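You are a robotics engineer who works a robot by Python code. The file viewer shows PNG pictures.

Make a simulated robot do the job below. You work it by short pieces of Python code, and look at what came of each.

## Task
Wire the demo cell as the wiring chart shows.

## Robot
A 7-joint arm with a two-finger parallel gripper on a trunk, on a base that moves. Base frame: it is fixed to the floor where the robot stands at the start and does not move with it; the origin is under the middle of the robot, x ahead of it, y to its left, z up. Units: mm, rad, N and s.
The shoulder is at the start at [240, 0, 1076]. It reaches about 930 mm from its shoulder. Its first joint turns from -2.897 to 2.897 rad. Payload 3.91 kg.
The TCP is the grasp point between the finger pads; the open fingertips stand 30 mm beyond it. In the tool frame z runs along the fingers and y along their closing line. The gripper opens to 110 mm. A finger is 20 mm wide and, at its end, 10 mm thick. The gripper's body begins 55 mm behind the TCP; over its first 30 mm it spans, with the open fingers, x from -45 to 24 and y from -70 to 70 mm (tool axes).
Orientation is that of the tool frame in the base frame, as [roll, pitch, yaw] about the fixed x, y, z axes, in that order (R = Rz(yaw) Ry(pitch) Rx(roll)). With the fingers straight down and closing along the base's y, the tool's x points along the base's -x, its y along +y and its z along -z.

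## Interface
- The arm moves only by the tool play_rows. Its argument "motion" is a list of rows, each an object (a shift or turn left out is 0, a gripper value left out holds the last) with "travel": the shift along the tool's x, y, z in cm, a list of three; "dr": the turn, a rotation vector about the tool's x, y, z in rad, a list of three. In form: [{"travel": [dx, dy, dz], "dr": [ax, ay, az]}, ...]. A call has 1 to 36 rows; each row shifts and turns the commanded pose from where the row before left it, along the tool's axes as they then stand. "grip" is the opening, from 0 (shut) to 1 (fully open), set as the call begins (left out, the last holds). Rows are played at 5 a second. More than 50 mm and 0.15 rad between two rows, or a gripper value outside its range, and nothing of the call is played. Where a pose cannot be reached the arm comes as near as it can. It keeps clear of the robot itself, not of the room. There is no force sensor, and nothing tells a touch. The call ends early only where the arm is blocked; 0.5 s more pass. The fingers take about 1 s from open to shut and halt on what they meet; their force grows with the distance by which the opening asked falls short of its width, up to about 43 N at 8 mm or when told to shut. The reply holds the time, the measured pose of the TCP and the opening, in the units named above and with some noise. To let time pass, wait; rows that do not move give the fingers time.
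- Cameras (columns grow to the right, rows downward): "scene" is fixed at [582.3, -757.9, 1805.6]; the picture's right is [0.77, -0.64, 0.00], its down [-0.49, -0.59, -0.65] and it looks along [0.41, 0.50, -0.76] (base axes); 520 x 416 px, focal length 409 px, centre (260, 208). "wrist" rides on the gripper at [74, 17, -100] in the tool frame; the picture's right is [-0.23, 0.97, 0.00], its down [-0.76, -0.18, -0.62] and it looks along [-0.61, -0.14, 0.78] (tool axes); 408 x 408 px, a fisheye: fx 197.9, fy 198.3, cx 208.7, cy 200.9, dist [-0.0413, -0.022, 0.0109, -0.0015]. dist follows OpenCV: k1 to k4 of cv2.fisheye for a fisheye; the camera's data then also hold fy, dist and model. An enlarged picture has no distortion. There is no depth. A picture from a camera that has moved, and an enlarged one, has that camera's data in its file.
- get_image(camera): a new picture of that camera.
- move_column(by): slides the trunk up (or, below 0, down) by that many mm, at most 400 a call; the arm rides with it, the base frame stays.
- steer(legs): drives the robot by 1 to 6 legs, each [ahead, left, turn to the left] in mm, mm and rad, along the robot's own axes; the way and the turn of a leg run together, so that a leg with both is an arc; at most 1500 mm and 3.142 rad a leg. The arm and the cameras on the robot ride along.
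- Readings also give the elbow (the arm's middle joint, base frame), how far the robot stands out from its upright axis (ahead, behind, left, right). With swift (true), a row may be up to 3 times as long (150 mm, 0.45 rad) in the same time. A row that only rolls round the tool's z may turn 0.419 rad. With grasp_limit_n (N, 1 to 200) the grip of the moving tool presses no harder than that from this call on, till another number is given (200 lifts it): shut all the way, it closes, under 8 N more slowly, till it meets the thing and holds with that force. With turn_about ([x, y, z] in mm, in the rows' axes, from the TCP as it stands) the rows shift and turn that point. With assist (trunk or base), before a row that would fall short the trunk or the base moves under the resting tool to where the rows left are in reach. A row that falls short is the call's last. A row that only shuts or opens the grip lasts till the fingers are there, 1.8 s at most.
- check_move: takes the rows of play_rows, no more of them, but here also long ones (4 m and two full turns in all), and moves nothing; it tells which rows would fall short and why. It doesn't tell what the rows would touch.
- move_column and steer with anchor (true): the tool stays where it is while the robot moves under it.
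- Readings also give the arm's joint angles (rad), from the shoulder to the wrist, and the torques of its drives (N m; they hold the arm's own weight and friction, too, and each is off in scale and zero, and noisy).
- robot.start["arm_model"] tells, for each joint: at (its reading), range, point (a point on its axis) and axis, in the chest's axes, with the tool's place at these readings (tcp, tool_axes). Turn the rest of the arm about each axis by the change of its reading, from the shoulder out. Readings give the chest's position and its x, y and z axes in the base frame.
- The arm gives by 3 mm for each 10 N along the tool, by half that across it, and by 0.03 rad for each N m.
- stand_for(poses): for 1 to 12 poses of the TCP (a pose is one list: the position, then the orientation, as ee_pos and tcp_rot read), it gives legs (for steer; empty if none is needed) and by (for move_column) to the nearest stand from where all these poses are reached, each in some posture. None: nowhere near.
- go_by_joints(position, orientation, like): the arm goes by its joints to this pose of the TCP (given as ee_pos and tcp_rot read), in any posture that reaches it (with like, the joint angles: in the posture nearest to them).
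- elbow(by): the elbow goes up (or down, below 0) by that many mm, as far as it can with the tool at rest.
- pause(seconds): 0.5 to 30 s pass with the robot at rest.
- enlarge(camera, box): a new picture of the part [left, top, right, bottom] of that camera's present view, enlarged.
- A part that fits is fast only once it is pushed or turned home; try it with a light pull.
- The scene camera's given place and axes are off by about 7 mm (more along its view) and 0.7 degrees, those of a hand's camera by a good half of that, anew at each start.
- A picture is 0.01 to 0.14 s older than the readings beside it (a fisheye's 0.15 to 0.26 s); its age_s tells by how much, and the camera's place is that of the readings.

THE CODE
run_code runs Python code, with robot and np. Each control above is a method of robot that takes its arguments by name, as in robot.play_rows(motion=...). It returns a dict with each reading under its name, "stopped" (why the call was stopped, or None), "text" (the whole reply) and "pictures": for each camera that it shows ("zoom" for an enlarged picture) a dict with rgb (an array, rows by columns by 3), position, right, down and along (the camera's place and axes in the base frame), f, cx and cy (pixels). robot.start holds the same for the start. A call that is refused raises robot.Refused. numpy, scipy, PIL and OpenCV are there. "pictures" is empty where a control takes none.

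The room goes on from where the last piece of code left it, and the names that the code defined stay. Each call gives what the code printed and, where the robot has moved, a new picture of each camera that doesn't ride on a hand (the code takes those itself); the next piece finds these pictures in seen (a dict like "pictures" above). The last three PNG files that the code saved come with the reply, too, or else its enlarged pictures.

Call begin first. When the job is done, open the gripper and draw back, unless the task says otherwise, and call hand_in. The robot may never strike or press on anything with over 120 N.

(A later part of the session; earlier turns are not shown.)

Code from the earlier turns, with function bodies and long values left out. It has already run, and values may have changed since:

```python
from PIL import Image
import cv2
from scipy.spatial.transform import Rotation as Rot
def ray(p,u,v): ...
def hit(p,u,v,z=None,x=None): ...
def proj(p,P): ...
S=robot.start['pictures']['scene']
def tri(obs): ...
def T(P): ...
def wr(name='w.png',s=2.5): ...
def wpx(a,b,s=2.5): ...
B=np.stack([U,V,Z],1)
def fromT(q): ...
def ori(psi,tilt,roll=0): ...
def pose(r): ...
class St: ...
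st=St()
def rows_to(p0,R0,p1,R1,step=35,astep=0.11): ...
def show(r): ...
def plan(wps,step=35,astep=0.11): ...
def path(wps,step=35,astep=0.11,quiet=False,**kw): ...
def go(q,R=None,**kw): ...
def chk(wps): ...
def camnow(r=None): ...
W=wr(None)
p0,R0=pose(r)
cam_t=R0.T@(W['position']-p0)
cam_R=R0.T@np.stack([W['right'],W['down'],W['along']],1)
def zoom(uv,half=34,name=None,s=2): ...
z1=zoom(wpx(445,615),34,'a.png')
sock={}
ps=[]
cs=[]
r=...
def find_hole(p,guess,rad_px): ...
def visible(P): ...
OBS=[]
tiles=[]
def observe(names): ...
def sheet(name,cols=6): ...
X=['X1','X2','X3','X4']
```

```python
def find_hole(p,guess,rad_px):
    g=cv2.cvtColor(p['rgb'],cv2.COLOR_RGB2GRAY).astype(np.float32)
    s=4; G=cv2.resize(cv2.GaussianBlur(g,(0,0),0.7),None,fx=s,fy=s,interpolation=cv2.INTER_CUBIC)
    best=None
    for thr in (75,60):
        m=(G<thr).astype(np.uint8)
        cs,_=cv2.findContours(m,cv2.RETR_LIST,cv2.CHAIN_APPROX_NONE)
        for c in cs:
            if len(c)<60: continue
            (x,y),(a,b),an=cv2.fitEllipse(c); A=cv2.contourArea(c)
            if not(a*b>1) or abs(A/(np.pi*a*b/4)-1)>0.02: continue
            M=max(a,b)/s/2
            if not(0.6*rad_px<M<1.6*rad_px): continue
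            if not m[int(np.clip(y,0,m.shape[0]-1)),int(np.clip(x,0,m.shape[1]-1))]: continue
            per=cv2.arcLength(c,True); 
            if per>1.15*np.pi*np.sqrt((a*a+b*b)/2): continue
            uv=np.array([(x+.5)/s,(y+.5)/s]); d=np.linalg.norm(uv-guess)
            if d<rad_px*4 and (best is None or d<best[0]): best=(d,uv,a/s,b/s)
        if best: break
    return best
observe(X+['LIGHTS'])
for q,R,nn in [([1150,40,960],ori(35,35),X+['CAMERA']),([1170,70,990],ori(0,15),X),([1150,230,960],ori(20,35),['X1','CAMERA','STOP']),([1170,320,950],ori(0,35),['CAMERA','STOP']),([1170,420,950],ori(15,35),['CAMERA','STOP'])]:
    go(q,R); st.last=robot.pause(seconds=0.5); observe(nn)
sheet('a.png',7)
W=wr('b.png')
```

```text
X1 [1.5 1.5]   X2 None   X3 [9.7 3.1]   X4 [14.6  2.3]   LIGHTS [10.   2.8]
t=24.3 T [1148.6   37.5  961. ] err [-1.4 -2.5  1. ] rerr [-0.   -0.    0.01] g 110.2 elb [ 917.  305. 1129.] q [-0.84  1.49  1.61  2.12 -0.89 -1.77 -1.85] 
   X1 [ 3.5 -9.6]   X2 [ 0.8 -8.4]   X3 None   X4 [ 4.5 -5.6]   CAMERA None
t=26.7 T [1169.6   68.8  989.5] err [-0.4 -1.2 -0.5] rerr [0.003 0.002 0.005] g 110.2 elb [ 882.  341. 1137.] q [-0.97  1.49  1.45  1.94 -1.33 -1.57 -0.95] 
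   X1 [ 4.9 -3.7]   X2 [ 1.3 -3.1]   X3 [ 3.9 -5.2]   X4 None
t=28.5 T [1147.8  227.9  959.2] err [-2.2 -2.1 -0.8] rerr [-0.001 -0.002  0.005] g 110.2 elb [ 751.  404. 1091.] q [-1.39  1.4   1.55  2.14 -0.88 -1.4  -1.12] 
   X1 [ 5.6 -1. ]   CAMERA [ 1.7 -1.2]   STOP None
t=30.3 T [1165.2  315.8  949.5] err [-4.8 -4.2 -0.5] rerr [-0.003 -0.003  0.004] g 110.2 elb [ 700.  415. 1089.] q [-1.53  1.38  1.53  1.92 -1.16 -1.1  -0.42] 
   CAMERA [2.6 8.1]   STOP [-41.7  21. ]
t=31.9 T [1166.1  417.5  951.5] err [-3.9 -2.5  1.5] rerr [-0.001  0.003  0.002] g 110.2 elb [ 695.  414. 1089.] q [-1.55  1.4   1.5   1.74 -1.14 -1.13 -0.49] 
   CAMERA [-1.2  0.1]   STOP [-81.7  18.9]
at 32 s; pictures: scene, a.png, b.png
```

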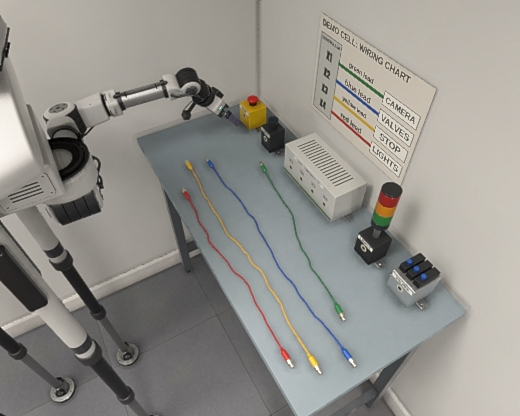

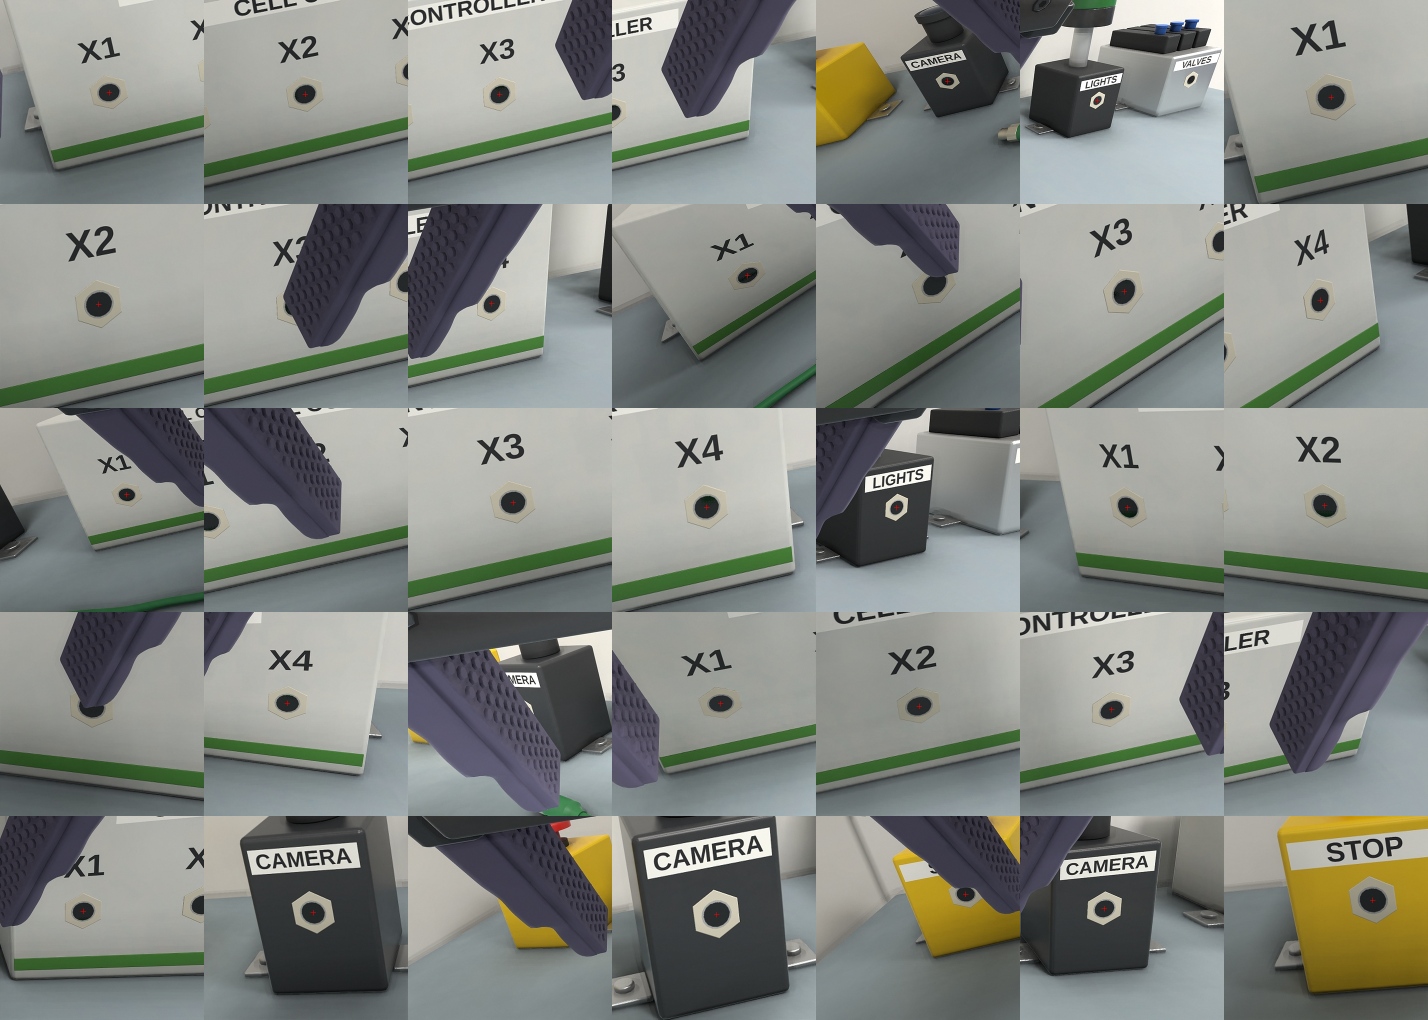

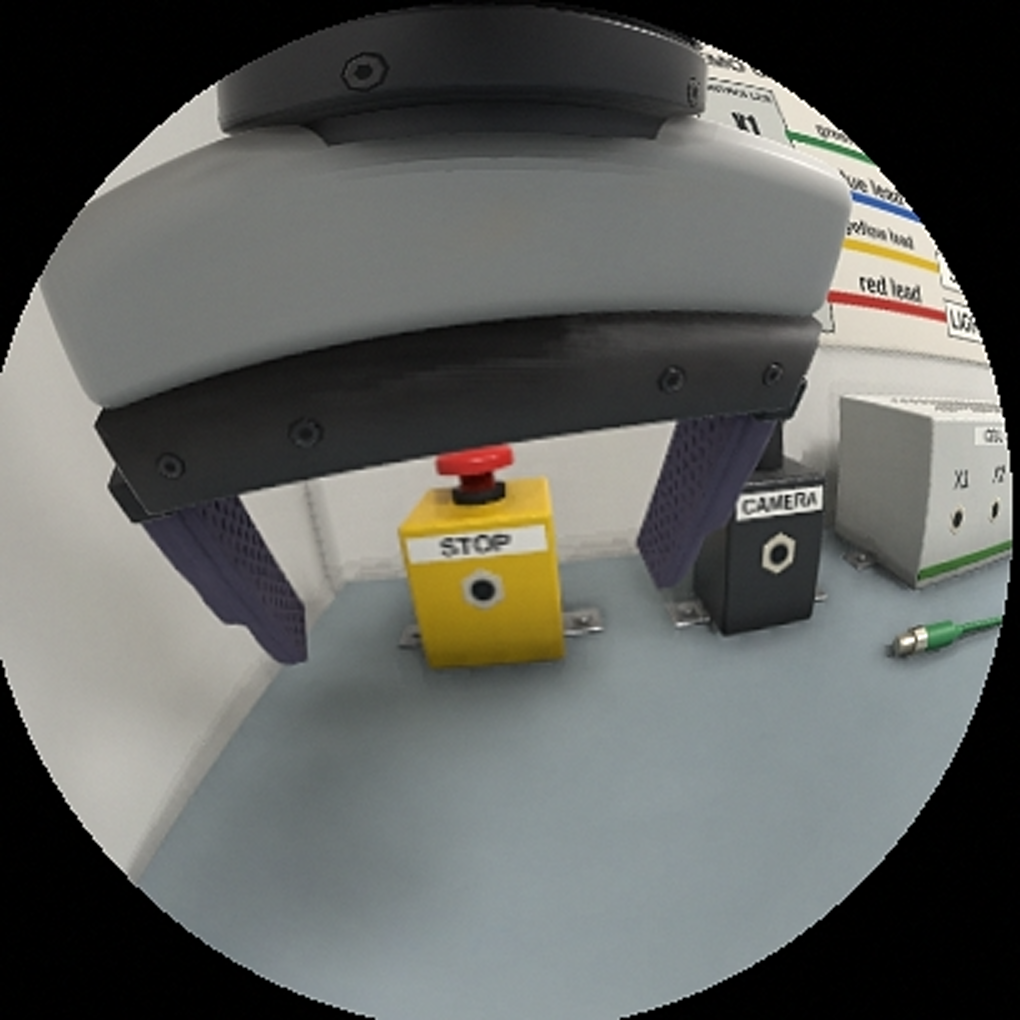

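```python
sock['STOP']=np.array([1254,445,892.])
go([1160,440,1000],ori(0,20)); st.last=robot.pause(seconds=0.5); observe(['STOP','CAMERA'])
go([1130,0,1010],ori(0,30))
for q,R,nn in [([1160,-215,950],ori(0,35),['X4','LIGHTS','VALVES']),([1150,-290,970],ori(0,30),['LIGHTS','VALVES']),([1170,-370,950],ori(-20,35),['LIGHTS','VALVES']),([1150,-380,990],ori(0,22),['LIGHTS','VALVES'])]:
    go(q,R); st.last=robot.pause(seconds=0.5); observe(nn)
sheet('a.png',6)
from scipy.optimize import least_squares
def corr(cam,Rt,x):
    # apply mount correction x (tool frame: dt, drot) to reported camera
    c=dict(cam); A=np.stack([cam['right'],cam['down'],cam['along']],1)
    u_,_,vt=np.linalg.svd(A); A=u_@vt
    A=Rt@Rot.from_rotvec(x[3:6]).as_matrix()@Rt.T@A
    c['right'],c['down'],c['along']=A.T; c['position']=cam['position']+Rt@x[:3]
    return c
names=list(sock)
def camfrom(o,mode):
    if mode==0: return o['cam']
    p,R=o['pose']; c=dict(o['cam']); c['position']=p+R@np.array([74,17,-100.]); c['right'],c['down'],c['along']=(R@cam_R).T; return c
def res(x,mode):
    out=[]
    for o in OBS:
        P=fromT(x[6+3*names.index(o['n']):][:3]); c=corr(camfrom(o,mode),o['pose'][1],x[:6])
        d=ray(c,*o['uv']); q=P-c['position']; e=q-d*(q@d); out+=list(e)
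    return np.r_[out,x[:3]/4*0.4,x[3:6]/0.007*0.4]
for mode in (0,1):
    s=least_squares(res,np.r_[np.zeros(6),np.concatenate([sock[n] for n in names])],args=(mode,),x_scale=np.r_[1,1,1,.005,.005,.005,np.ones(24)])
    print(mode,s.x[:6].round(4),'rms',np.sqrt(np.mean(s.fun[:-6]**2)*1.5))
    for i,n in enumerate(names): print(n,s.x[6+3*i:9+3*i].round(1))
    print(np.linalg.norm(s.fun[:-6].reshape(-1,3),axis=1).round(1))
for o in OBS[::3]:
    p,R=o['pose']; print((R.T@(o['cam']['position']-p)).round(1),end=' ')
```

```text
t=33.6 T [1155.9  438.9 1000.6] err [-4.1 -1.1  0.6] rerr [-0.001  0.005  0.006] g 110.2 elb [ 727.  418. 1139.] q [-1.45  1.53  1.41  1.49 -1.5  -1.38 -0.04] 
   STOP [-14.9   7.8]   CAMERA [1.3 1.6]
t=37.2 T [1126.4   -2.6 1008.2] err [-3.6 -2.6 -1.8] rerr [-0.     0.002  0.01 ] g 110.2 elb [ 893.  331. 1156.] q [-0.94  1.59  1.47  2.23 -1.14 -1.5  -1.31] 
t=39.0 T [1159.3 -214.   949. ] err [-0.7  1.  -1. ] rerr [0.001 0.001 0.006] g 110.2 elb [1004.  148. 1128.] q [-0.33  1.53  1.61  1.89 -0.92 -1.55 -1.58] 
   X4 [ 9.9 -1.3]   LIGHTS [12.7  2.7]   VALVES [16.   0.5]
t=40.5 T [1149.3 -291.1  969.9] err [-0.7 -1.1 -0.1] rerr [0.005 0.006 0.01 ] g 110.2 elb [1014.   70. 1139.] q [-0.11  1.55  1.54  1.68 -1.04 -1.6  -1.56] 
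   LIGHTS [13.1  1. ]   VALVES [18.6  0.2]
t=42.2 T [1171.1 -370.   948.3] err [ 1.1  0.  -1.7] rerr [ 0.001  0.001 -0.001] g 110.2 elb [1011.   28. 1124.] q [-0.    1.52  1.58  1.54 -0.94 -1.35 -1.26] 
   LIGHTS [7.6 1.6]   VALVES [20.9 -0.6]
t=43.9 T [1149.3 -378.8  990.1] err [-0.7  1.2  0.1] rerr [0.001 0.007 0.004] g 110.2 elb [1001.  -29. 1138.] q [ 0.16  1.55  1.45  1.32 -1.14 -1.64 -1.44] 
   LIGHTS None   VALVES [20.3 -4.7]
0 [-4.352 -6.904 -6.437  0.001  0.004  0.003] rms 0.36168715142143154
X1 [1257.9  123.9  899.1]
X2 [1259.1   63.9  898.3]
X3 [1257.6    4.3  899.9]
CAMERA [1257.5  283.7  899.2]
STOP [1256.2  433.8  899.1]
LIGHTS [1261.3 -236.   898.9]
VALVES [1262.3 -376.5  898.9]
X4 [1259.8  -55.9  898.6]
[0.6 0.8 0.5 0.2 0.5 0.7 0.7 0.6 0.4 0.5 0.7 0.7 0.3 0.6 0.6 1.1 0.4 0.4 0.4 0.4 0.2 0.4 0.3 0.7 0.6 0.4 0.7 0.2 0.3 0.1 0.4 0.2 0.2 0.4 0.3 0.6 0.3]
1 [-1.038 -4.026  0.235  0.004 -0.     0.006] rms 0.4737150629323198
X1 [1259.9  124.4  891.8]
X2 [1261.2   64.4  891.2]
X3 [1259.7    5.   892.8]
CAMERA [1258.7  284.   891.9]
STOP [1259.3  434.4  890.7]
LIGHTS [1261.9 -235.5  891.9]
VALVES [1260.5 -374.3  893.1]
X4 [1261.4  -55.7  891.8]
[0.3 0.4 0.3 0.5 0.6 0.9 0.7 1.  0.7 0.4 0.8 0.7 0.6 1.  0.8 0.7 0.5 0.4 0.4 0.5 0.4 0.3 0.3 1.4 0.9 1.1 1.2 0.3 0.2 0.4 0.6 0.3 0.9 0.8 0.1 0.3 0.4]
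[  73.9   17.8 -101. ] [  73.9   17.8 -101. ] [  72.9   19.1 -100.8] [  74.3   17.4 -100.9] [  73.6   18.1 -100.4] [ 74.8  19.1 -99.8] [  76.7   17.8 -101. ] [  73.2   19.  -100.9] [  71.7   18.8 -100.7] [  74.8   17.8 -100.2] [  73.7   18.7 -100.2] [  73.3   18.8 -101.5] [  75.1   17.6 -100.4]
at 44 s; pictures: scene, a.png
```

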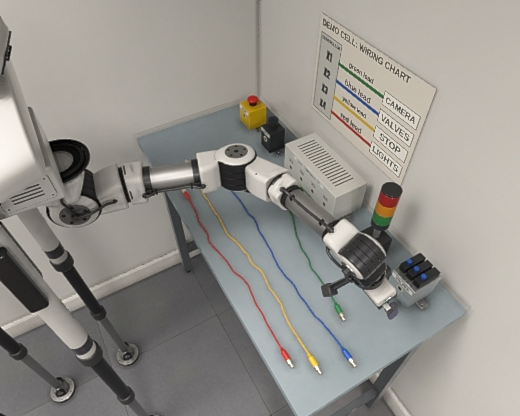

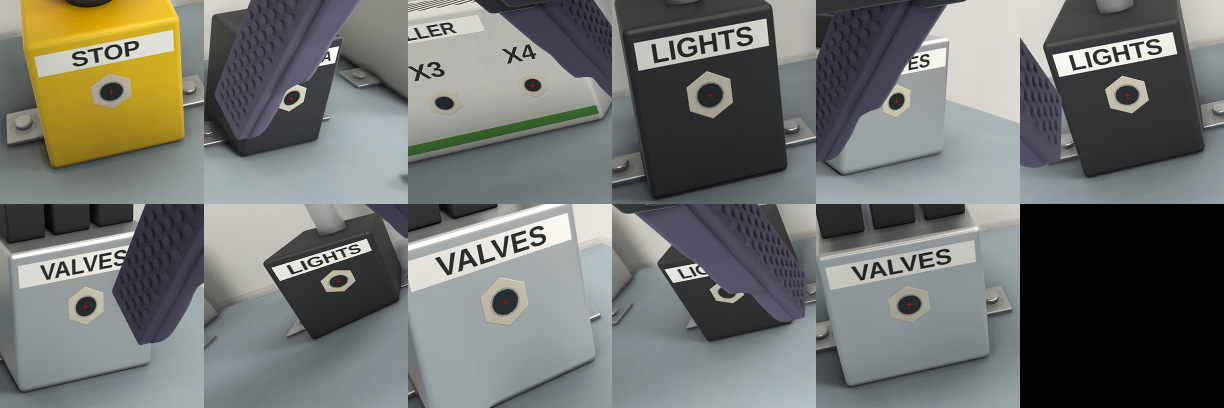

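```python
go([1080,-330,1000],ori(0,10))
def grip(w,n=1,**kw):
    r=robot.play_rows(motion=[{'travel':[0,0,0],'dr':[0,0,0]}]*n,grip=float(np.clip(w/110,0,1)),**kw); st.last=r; return r
def tpx(q):
    c=dict(W); c['position']=np.array([74,17,-100.]); c['right'],c['down'],c['along']=cam_R.T; return proj(c,q)
FT=[];ims=[]
for w in (110,60,20):
    r=grip(w); r=robot.pause(seconds=0.6); st.last=r; print(r['grip_width'])
    row=[]
    for sg in (1,-1):
        z=zoom(tpx([0,sg*(w/2+3),22]),34); FT.append((r['grip_width'],sg,z)); row.append(cv2.resize(z['rgb'][::-1,::-1],None,fx=2,fy=2,interpolation=cv2.INTER_CUBIC))
    Image.fromarray(np.hstack(row)).save('f%d.png'%w)
```

```text
t=45.4 T [1081.4 -329.8  999.2] err [ 1.4  0.2 -0.8] rerr [-0.003  0.002  0.011] g 110.2 elb [1011.   23. 1128.] q [ 0.01  1.52  1.37  1.57 -1.34 -1.77 -1.55] 
110.2
60.0
19.8
at 49 s; pictures: scene, f110.png, f60.png, f20.png
```

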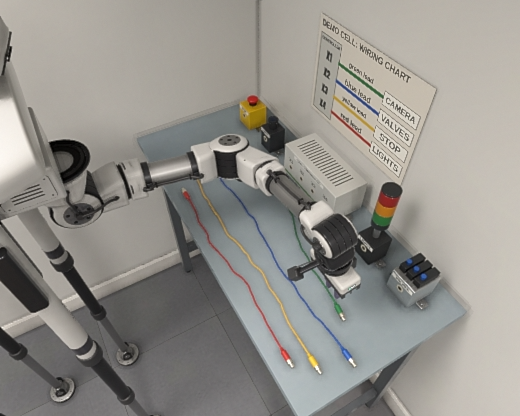

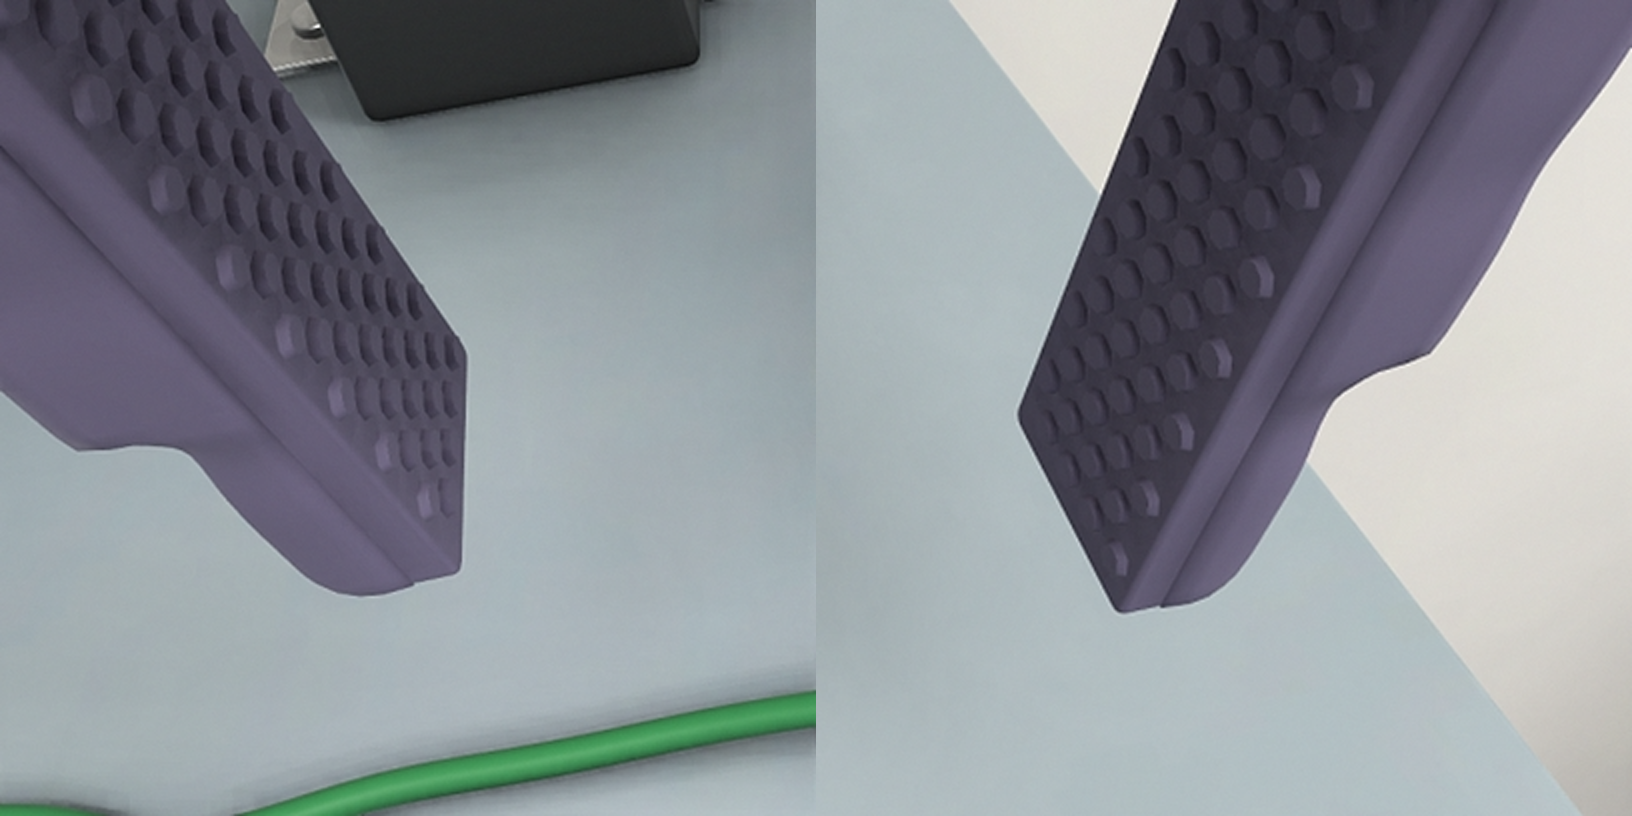

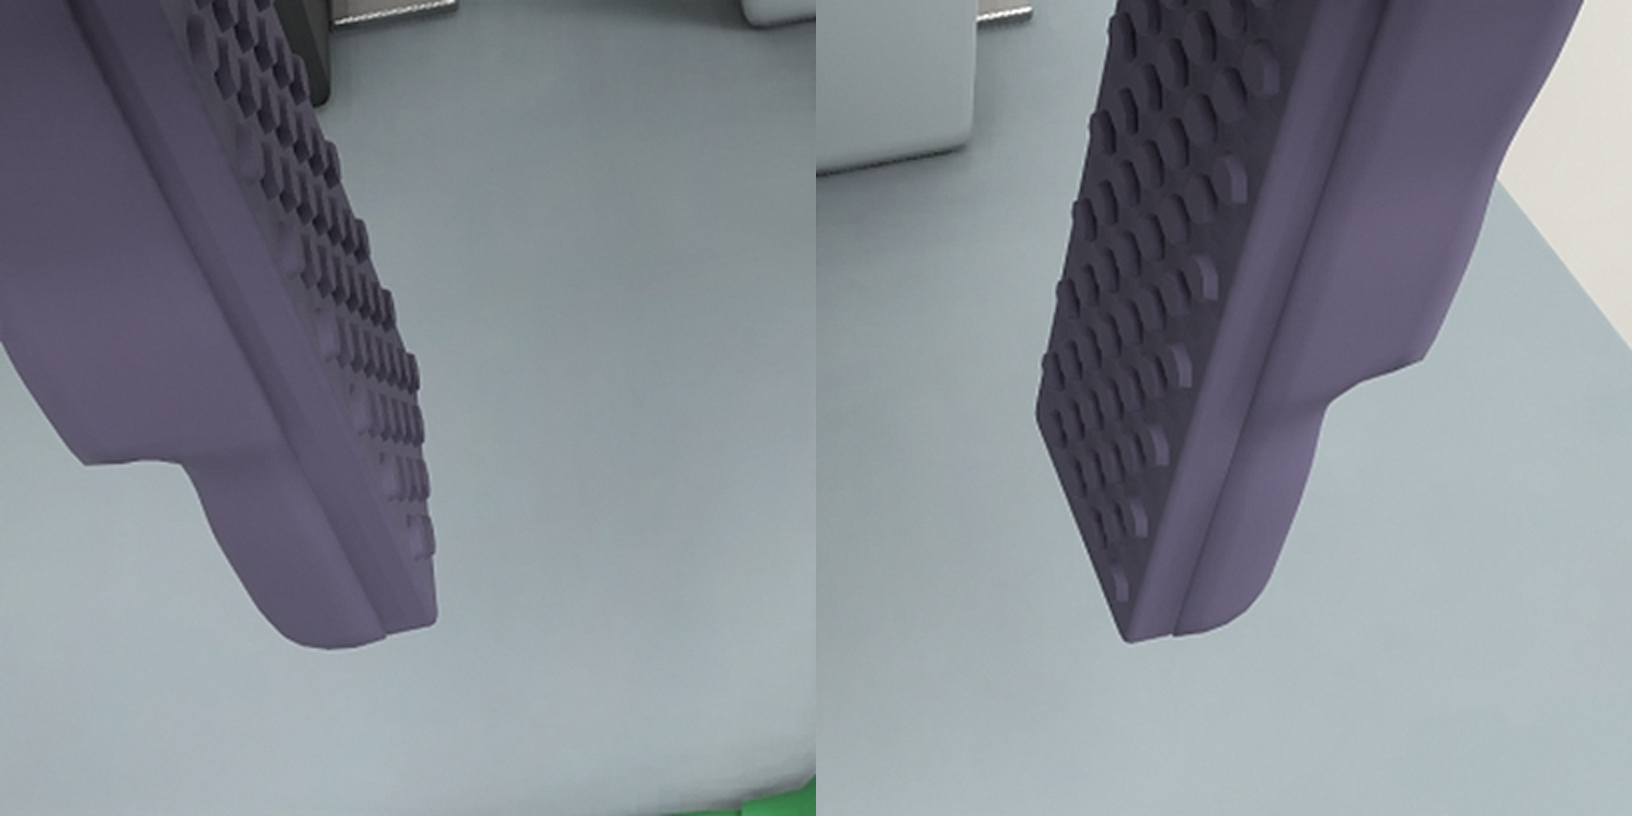

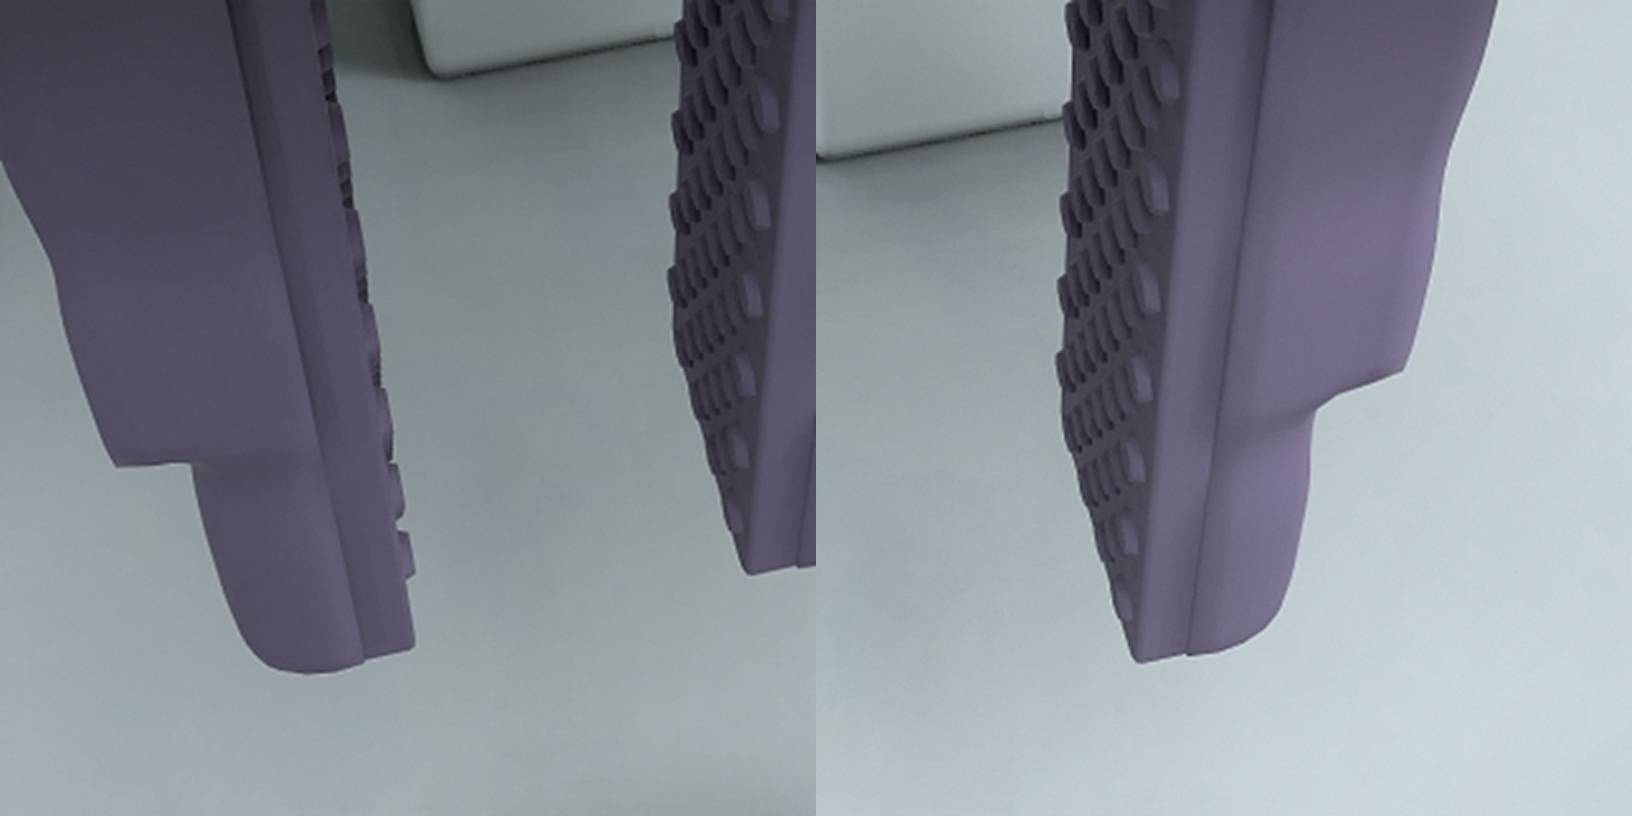

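```python
def zpx(a,b,s=2): return np.array([408-(a+.5)/s,408-(b+.5)/s])
FO=[(0,1,461,572),(0,-1,467,350),(1,1,304,613),(1,-1,202,413),(2,1,438,623),(3,1,311,643),(3,-1,220,412),(4,1,415,647),(5,1,322,663)]
u_,_,vt=np.linalg.svd(cam_R); cam_R=u_@vt
CT0=np.array([74,17,-100.])
def toolcam(z,x):
    c={k:v for k,v in z.items() if k!='rgb'}; A=Rot.from_rotvec(x[3:6]).as_matrix()@cam_R
    c['right'],c['down'],c['along']=A.T; c['position']=CT0+x[:3]; return c
def res2(x,mode):
    out=list(res(x[:30],mode)); e,hw=x[30:32]
    for i,sx,a,b in FO:
        w,sg,z=FT[i]; c=toolcam(z,x); P=np.array([sx*hw,sg*(w/2+e),30]); d=ray(c,*zpx(a,b)); q=P-c['position']; out+=list((q-d*(q@d))*2)
    zs=x[8:30:3]; out+=list((zs-zs.mean())*1.0)
    return np.r_[out,(e-.5)/.5*.4,(hw-10)/.5*.4]
for mode in (1,0):
    s=least_squares(res2,np.r_[np.zeros(6),np.concatenate([sock[n] for n in names]),.5,10],args=(mode,),x_scale=np.r_[1,1,1,.005,.005,.005,np.ones(26)])
    N=len(OBS)*3
    print(mode,s.x[:6].round(4),s.x[30:],'rms',np.sqrt(np.mean(s.fun[:N]**2)*1.5),'fing',np.linalg.norm(s.fun[N+6:N+6+27].reshape(-1,3),axis=1)/2)
    for i,n in enumerate(names): print(n,s.x[6+3*i:9+3*i].round(1))
def camtcp(c):
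    A=np.stack([c['right'],c['down'],c['along']],1); u_,_,vt=np.linalg.svd(A); R=u_@vt@cam_R.T
    return c['position']-R@CT0,R
lastp=None
for o in OBS:
    p,R=o['pose']
    if lastp is not None and np.allclose(p,lastp,atol=1): continue
    lastp=p; pc,Rc=camtcp(o['cam']); print(T(p).round(1),T(pc).round(1),(T(pc)-T(p)).round(1),Rot.from_matrix(Rc@R.T).as_rotvec().round(4))
```

```text
1 [-2.329 -4.715 -2.008  0.004  0.001  0.006] [0.626 9.695] rms 0.49935733677589716 fing [0.21  0.244 0.192 0.165 0.091 0.033 0.025 0.37  0.273]
X1 [1259.9  123.8  894.1]
X2 [1261.    63.8  893.8]
X3 [1260.5    4.2  894.4]
CAMERA [1258.7  283.4  894.2]
STOP [1258.3  433.7  893.8]
LIGHTS [1261.6 -236.1  894.2]
VALVES [1261.4 -375.3  894.7]
X4 [1261.1  -56.3  894.2]
0 [-1.754 -5.186 -3.4    0.002  0.002  0.003] [0.964 9.785] rms 0.4285518496664324 fing [0.093 0.155 0.102 0.14  0.051 0.078 0.039 0.039 0.14 ]
X1 [1257.3  125.5  895.8]
X2 [1258.1   65.6  895.3]
X3 [1257.9    5.8  896.1]
CAMERA [1257.   285.3  895.8]
STOP [1255.8  435.4  895.7]
LIGHTS [1261.2 -234.4  895.6]
VALVES [1261.9 -374.7  895.7]
X4 [1259.7  -54.3  895.3]
[1123.1   82.8 1000.3] [1122.7   83.6 1001.2] [-0.4  0.9  0.9] [0. 0. 0.]
[1165.5   98.   948. ] [1165.9  100.1  949.3] [0.4 2.1 1.3] [ 0.001 -0.     0.   ]
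[1158.3   28.6  960.8] [1157.8   29.3  961.2] [-0.5  0.8  0.4] [ 0.001  0.    -0.001]
[1147.9  -30.6  959.5] [1148.1  -29.6  960.4] [0.3 1.  0.9] [ 0.001 -0.003 -0.001]
[1148.6   37.2  960.9] [1146.8   39.   960.4] [-1.8  1.8 -0.5] [ 0.002 -0.001  0.003]
[1169.5   68.9  989.4] [1166.7   69.7  989.7] [-2.8  0.7  0.3] [ 0.001 -0.001 -0.001]
[1147.8  227.5  959.3] [1147.3  229.2  960.4] [-0.5  1.7  1.1] [-0.001  0.    -0.002]
[1165.1  315.7  949.7] [1166.6  317.8  951.7] [1.6 2.1 2. ] [ 0.001 -0.002  0.002]
[1166.2  417.8  951.6] [1163.6  419.6  951.9] [-2.5  1.7  0.3] [-0. -0. -0.]
[1156.   439.1 1000.4] [1155.3  439.9 1000.5] [-0.8  0.8  0.1] [-0.001 -0.001  0.001]
[1159.3 -213.8  948.7] [1159.5 -212.1  949.1] [0.1 1.7 0.4] [-0.001 -0.     0.001]
[1149.3 -291.4  969. ] [1149.2 -290.   970.9] [-0.1  1.4  1.9] [-0.003 -0.001 -0.003]
[1169.6 -368.4  948.8] [1169.2 -368.3  949.8] [-0.5  0.1  1. ] [ 0.002 -0.001 -0.001]
[1149.6 -378.6  990.2] [1148.7 -378.4  990.5] [-0.9  0.3  0.3] [-0.004 -0.003 -0.001]
at 49 s; pictures: none, as the robot has not moved
```

```python
XC=np.array([-1.9,-5.05,-3.0,0.003,0.0015,0.004])
XC=s.x[:6].copy()  # mode 0 fit
print(XC.round(5))
sock={n:s.x[6+3*i:9+3*i].copy() for i,n in enumerate(names)}
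def fix(z):
    # corrected camera (base frame) + tool pose that goes with it
    p,R=camtcp(z); c=corr({k:v for k,v in z.items()},R,XC); c['tp']=p; c['tR']=R; return c
def look(P,half=34,name=None,s=2):
    z=zoom(proj(camnow(),fromT(P)),half,name,s); return fix(z)
cam_t=CT0+XC[:3]
grip(110)
go([1120,-320,920],ori(0,10)); st.last=robot.pause(seconds=0.5)
v1=look([1115,-325,848],34,'a.png')
go([1100,-320,900],ori(0,35)); st.last=robot.pause(seconds=0.5)
v2=look([1115,-325,848],34,'b.png')
W=wr('c.png')
```

```text
[-1.754 -5.186 -3.399  0.002  0.002  0.003]
t=52.2 T [1119.9 -320.3  917. ] err [-0.1 -0.3 -3. ] rerr [0.003 0.006 0.005] g 109.6 elb [1005.   32. 1093.] q [-0.01  1.42  1.46  1.48 -1.24 -1.64 -1.44] 
t=53.9 T [1101.5 -321.2  897.8] err [ 1.5 -1.2 -2.2] rerr [-0.005  0.002  0.004] g 109.6 elb [1010.   37. 1090.] q [-0.03  1.44  1.66  1.76 -0.83 -1.62 -1.75]
at 54 s; pictures: scene, a.png, b.png, c.png
```

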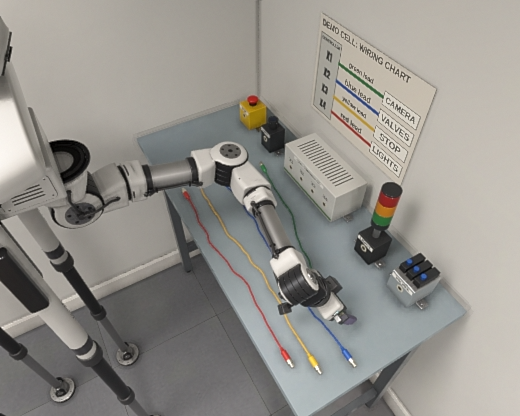

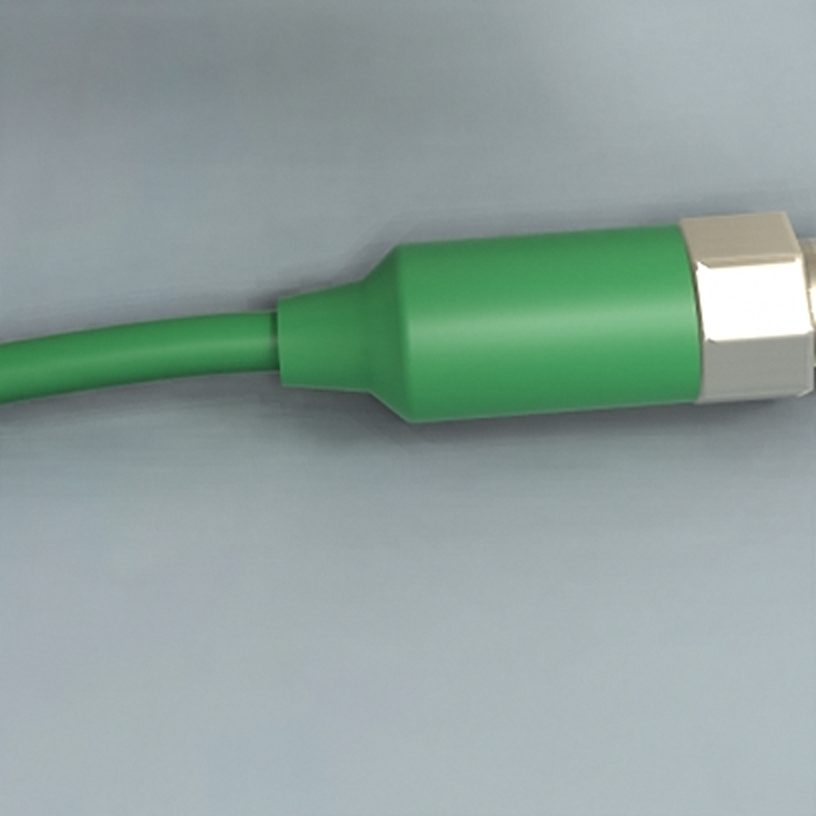

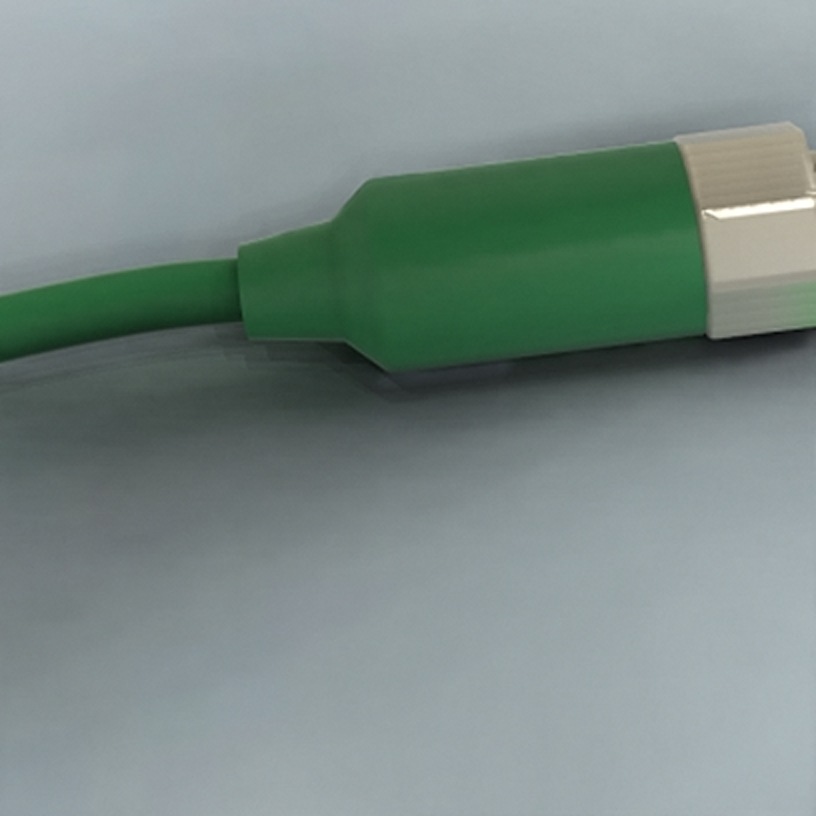

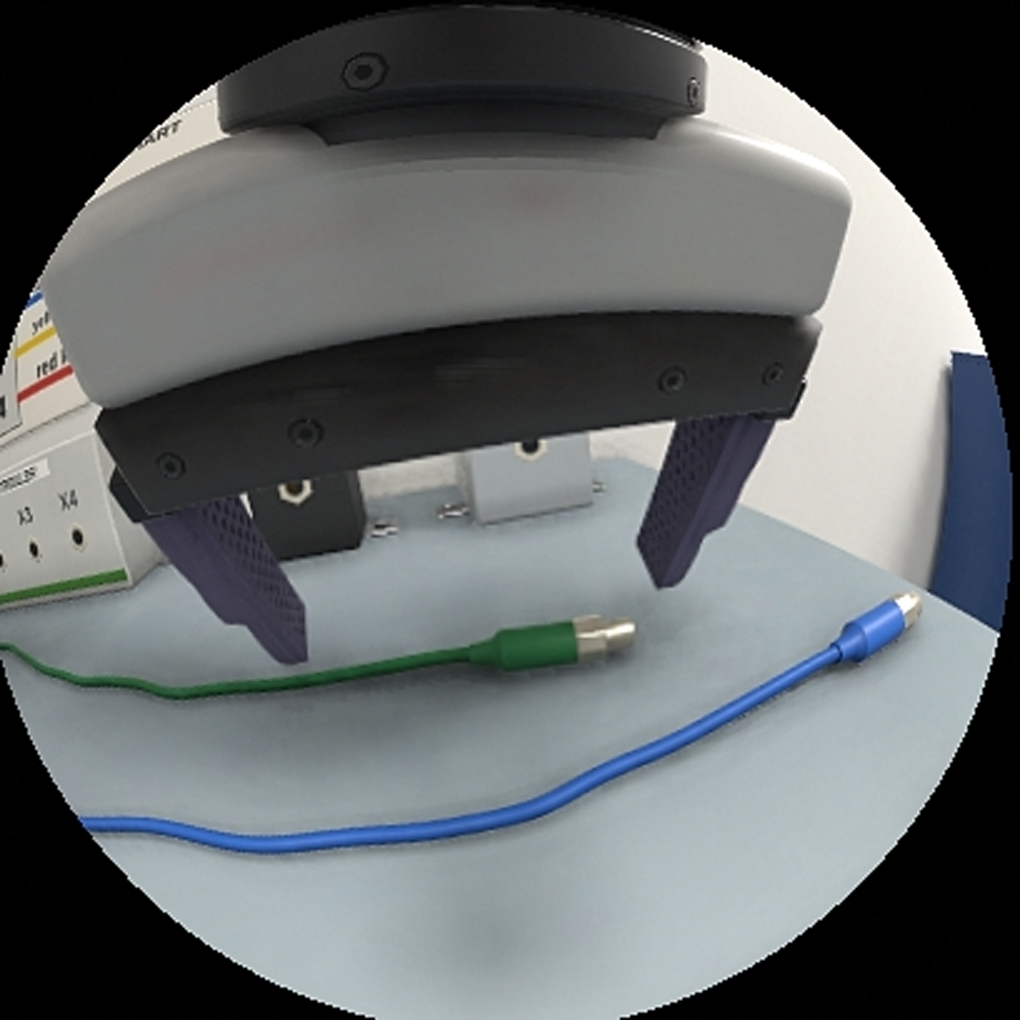

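```python
v3=look([1115,-350,848],34,'a.png')
pts={}
for n,a,b in [('boot',(280,341.5),(243,292)),('rear',(405.5,333),(378,275.5)),('front',(689,314),(691,238))]:
    Xp,e=tri([(v1,*zpx(*a)),(v2,*zpx(*b))]); pts[n]=Xp; print(n,T(Xp),e)
def width(c,a,b,P):
    d1,d2=ray(c,*zpx(*a)),ray(c,*zpx(*b)); return 2*np.linalg.norm(P-c['position'])*np.sin(np.arccos(d1@d2)/2)
print(width(v1,(398,245),(413,421),pts['rear']),width(v2,(368,179),(388,372),pts['rear']),width(v1,(680,218),(700,404),pts['front']),width(v2,(676,136),(710,338),pts['front']),'cable',width(v1,(270,311),(272,371),pts['boot']))
print(np.linalg.norm(pts['front']-pts['rear']),np.linalg.norm(pts['boot']-pts['rear']))
# hole size
for o in OBS[:8]:
    c=o['cam']; P=fromT(sock[o['n']]); print(o['n'],np.array(o['ab'])*((P-c['position'])@c['along'])/c['f'],end=';')
```

```text
boot [1114.719 -313.585  858.153] [array([-1.6,  0.4]), array([ 1.7, -0.4])]
rear [1112.952 -323.612  858.189] [array([-1.2,  0.2]), array([ 1.3, -0.3])]
front [1109.004 -346.545  858.123] [array([-1.6,  0.2]), array([ 1.7, -0.4])]
13.615348458592539 13.864607058880914 14.45505785933249 14.575059120024745 cable 4.62455062454693
23.271235487949806 10.181407355742165
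X1 [ 9.146 11.111];X2 [ 9.101 10.888];X3 [ 8.744 10.702];CAMERA [ 8.801 12.896];LIGHTS [ 6.651 10.896];X1 [ 9.794 11.056];X2 [ 9.658 10.845];X4 [ 8.575 10.882];
at 54 s; pictures: a.png
```

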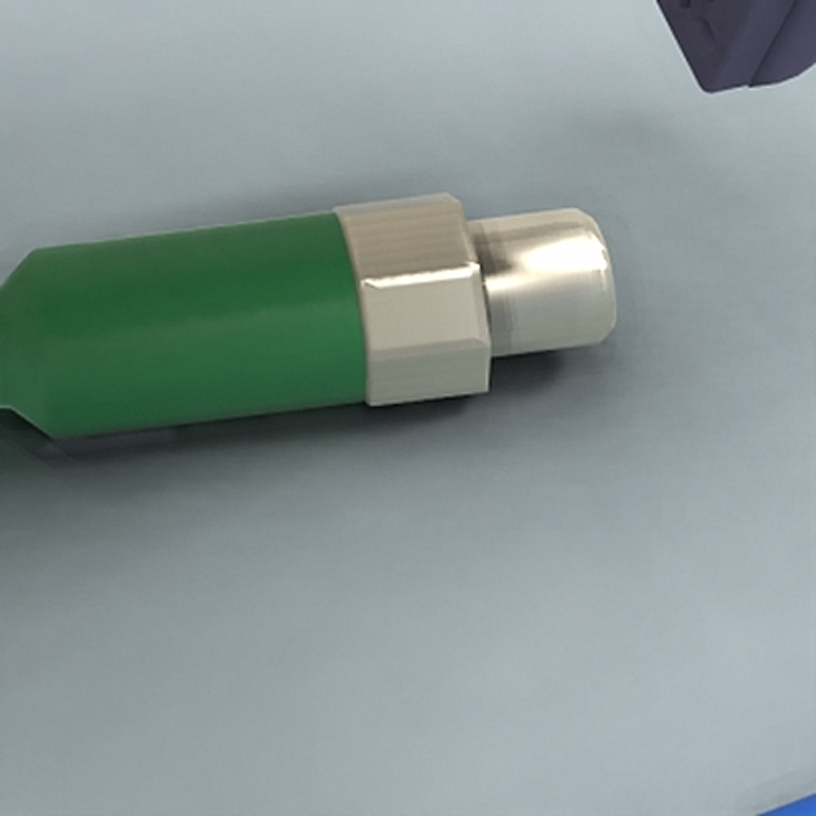

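```python
def projN(c,P):
    q=P-c['position']; x=q@c['right'];y=q@c['down'];z=q@c['along']
    if c.get('model')=='fisheye':
        r=np.hypot(x,y); t=np.arctan2(r,z); k=c['dist']; td=t*(1+k[0]*t**2+k[1]*t**4+k[2]*t**6+k[3]*t**8)
        return np.stack([c['cx']+c['f']*td*x/r,c['cy']+c['fy']*td*y/r],-1)
    return np.stack([c['cx']+c['f']*x/z,c['cy']+c['f']*y/z],-1)
def rect(c,o,ex,ey,w,h,s):
    # plane picture: centre o (table coords), ex to the right, ey up; w,h mm; s px/mm
    X_,Y_=np.meshgrid((np.arange(int(w*s))+.5)/s-w/2,h/2-(np.arange(int(h*s))+.5)/s)
    P=(np.array(o,float)+X_[...,None]*np.array(ex,float)+Y_[...,None]*np.array(ey,float))@B.T
    uv=(projN(c,P)-.5).astype(np.float32)
    return cv2.remap(c['rgb'],uv[...,0],uv[...,1],cv2.INTER_CUBIC)
ims=[]
for i in (0,1,2,13,14,16,17,21,22,27):
    o=OBS[i]; c=fix(dict(o['cam'],rgb=o['img'])); im=rect(c,sock[o['n']]+[0,0,-20],[0,-1,0],[0,0,1],60,80,5)
    for dz in (0,40,45,50): 
        y=int((20+dz)*5); cv2.line(im,(0,y),(60,y),(255,0,0),1); cv2.line(im,(130,y),(170,y),(255,0,0),1)
    ims.append(im)
Image.fromarray(np.vstack([np.hstack(ims[:5]),np.hstack(ims[5:])])).save('a.png')
Sx=dict(S)
print(T(hit(v3,*zpx(598,277),858.1)),T(hit(v3,*zpx(468,292),858.1)),T(hit(v3,*zpx(352,306),858.1)),T(hit(v3,*zpx(46,343),858.1)),width(v3,(560,210),(580,348),fromT([1106,-364,858])))
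```

```text
[1105.764 -365.248  858.1  ] [1107.533 -355.633  858.1  ] [1109.04  -346.991  858.1  ] [1113.024 -324.084  858.1  ] 10.118643855922025
at 54 s; pictures: a.png
```

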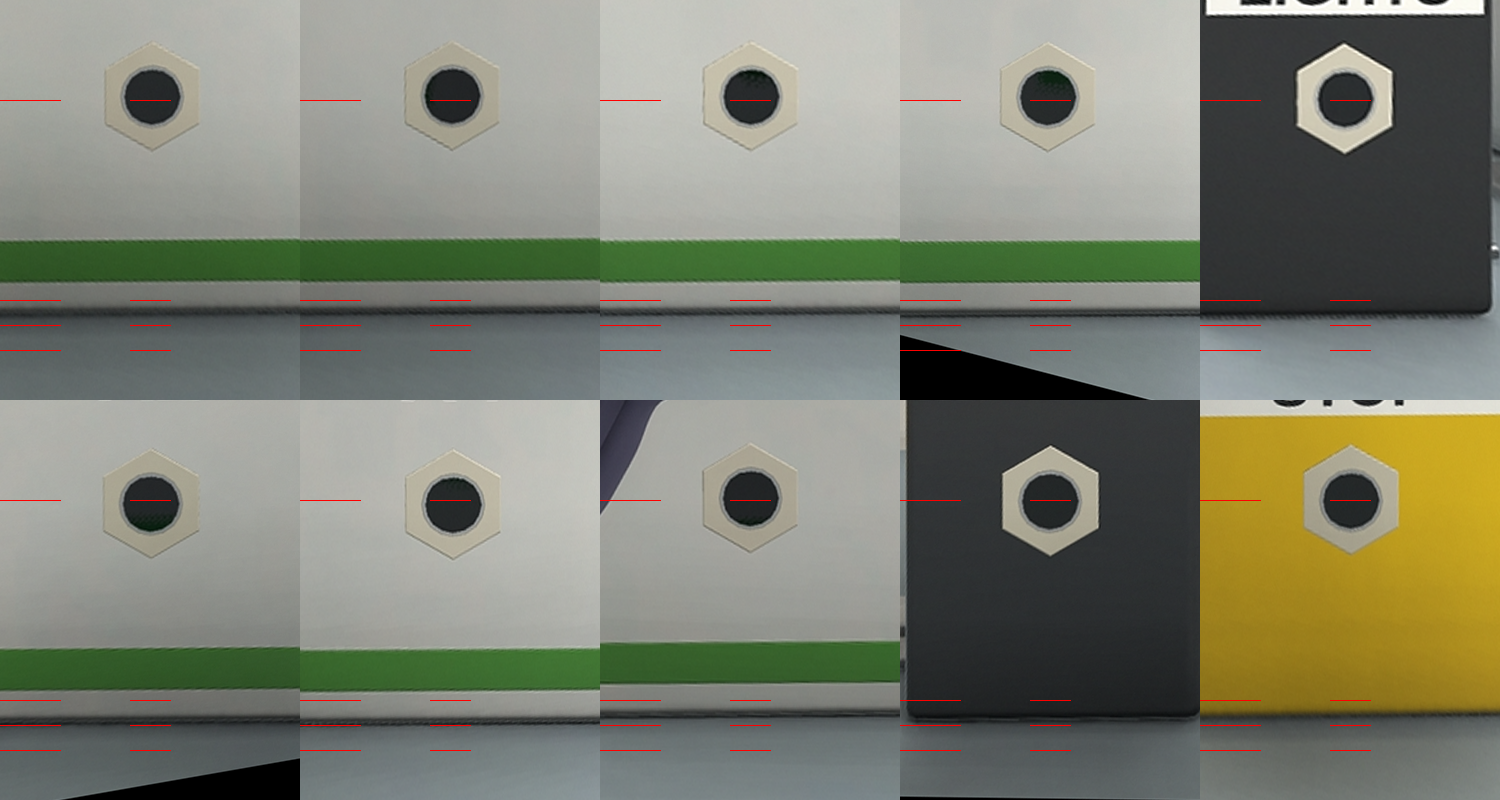

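```python
ZT=851.0; ZP=858.0
HUE={'green':(55,85),'blue':(100,118),'yellow':(17,32),'red':(172,188)}
def cmask(rgb,col):
    h=cv2.cvtColor(cv2.GaussianBlur(rgb,(0,0),0.6),cv2.COLOR_RGB2HSV).astype(float); lo,hi=HUE[col]
    H=h[...,0]; H=np.where(H<10,H+180,H) if col=='red' else H
    smin={'green':85,'blue':115,'yellow':130,'red':115}[col]
    return ((H>=lo)&(H<=hi)&(h[...,1]>smin)&(h[...,2]>25))
PROF=[(-10.2,3.5),(-3.3,4.3),(0,6.9),(23.3,6.9)]
METAL=[[(23.3,7.3),(32.3,7.3)],[(32.3,5.1),(41.5,5.1),(42.4,4.3)]]
ang=np.linspace(0,2*np.pi,40,endpoint=False)
def ring(o,d,s_,r_):
    a=np.cross(d,[0.01,0.02,1.]);a/=np.linalg.norm(a);b=np.cross(d,a)
    return o+d*s_+r_*(np.cos(ang)[:,None]*a+np.sin(ang)[:,None]*b)
def hull(c,o,d,seg):
    return cv2.convexHull(projN(c,np.vstack([ring(o,d,*x) for x in seg])).astype(np.float32))[:,0]
def sil(c,o,d,segs,sc=1):
    m=np.zeros((c['rgb'].shape[0]*sc,c['rgb'].shape[1]*sc),np.uint8)
    for seg in segs:
        cv2.fillConvexPoly(m,np.round((hull(c,o,d,seg)*sc-.5)*16).astype(np.int32),255,cv2.LINE_8,4)
    return m
def overlay(c,o,d,name=None,s=2,extra=()):
    im=cv2.resize(c['rgb'],None,fx=s,fy=s,interpolation=cv2.INTER_CUBIC)
    for seg in [PROF[:2],PROF[1:3],PROF[2:]]+METAL:
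        cv2.polylines(im,[np.round((hull(c,o,d,seg)*s-.5)*16).astype(np.int32)],True,(255,0,255),1,cv2.LINE_AA,4)
    for e in extra: cv2.polylines(im,[np.round((projN(c,e)*s-.5)*16).astype(np.int32)],True,(0,255,255),1,cv2.LINE_AA,4)
    im=im[::-1,::-1] if c['rgb'].shape[1]==408 else im
    if name: Image.fromarray(im).save(name)
    return im
from scipy.optimize import minimize
def pdir(psi,el=0): return fromT([np.cos(np.radians(psi))*np.cos(np.radians(el)),np.sin(np.radians(psi))*np.cos(np.radians(el)),np.sin(np.radians(el))])
def score(c,M,o,d):
    m=sil(c,o,d,[PROF[:2],PROF[1:]],2)
    if (c['position']-o-d*23.3)@d>0: m[sil(c,o,d,METAL,2)>0]=0
    return -(M[m>0]).sum()/4
def softmask(c,col):
    m=cmask(c['rgb'],col).astype(np.uint8); m=cv2.morphologyEx(m,cv2.MORPH_CLOSE,np.ones((5,5),np.uint8))
    return cv2.GaussianBlur(cv2.resize(m.astype(np.float32),None,fx=2,fy=2),(0,0),1.5)*2-1
def fitplug(cs,col,g,z=None):
    # g=(u,v,psi) of the barrel's middle
    Ms=[softmask(c,col) for c in cs]; z=z or ZP
    def od(x): d=pdir(x[2]); return fromT([x[0],x[1],z])-d*11.6,d
    f=lambda x:sum(score(c,M,*od(x)) for c,M in zip(cs,Ms))
    c=cs[0]; dt=cv2.distanceTransform(cv2.morphologyEx(cmask(c['rgb'],col).astype(np.uint8),cv2.MORPH_CLOSE,np.ones((5,5),np.uint8)),cv2.DIST_L2,5); yy,xx=np.nonzero(dt>0.85*dt.max()); P=T(hit(c,xx.mean()+.5,yy.mean()+.5,z))
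    best=None
    for dp in (-25,0,25):
        x0=np.array([P[0],P[1],g[2]+dp]); r_=minimize(f,x0,method='Nelder-Mead',options=dict(initial_simplex=x0+np.vstack([np.zeros(3),np.diag([3,3,8.])]),xatol=.05,fatol=2))
        if best is None or r_.fun<best.fun: best=r_
    return best.x,od(best.x)
x,od_=fitplug([v1,v2],'green',(1111,-335,-100)); print(x)
overlay(v3,*od_,'c.png')
path([([1100,-300,990],ori(0,20)),([1130,150,990],ori(30,15)),([1160,190,960],ori(85,15))]); st.last=robot.pause(seconds=0.5)
c=look([1190,200,ZP],40); x,od_=fitplug([c],'green',(1190,200,85)); print(x); overlay(c,*od_,'a.png')
W=wr('b.png')
```

```text
[1111.292 -334.895  -99.276]
t=59.9 T [1156.   189.3  957.8] err [-4.  -0.7 -2.2] rerr [-0.006  0.003  0.002] g 109.6 elb [ 864.  357. 1145.] q [-1.04  1.52  1.54  1.78 -1.32 -1.77 -2.2 ] 
[1199.586  196.512   80.966]
at 60 s; pictures: scene, c.png, a.png, b.png
```

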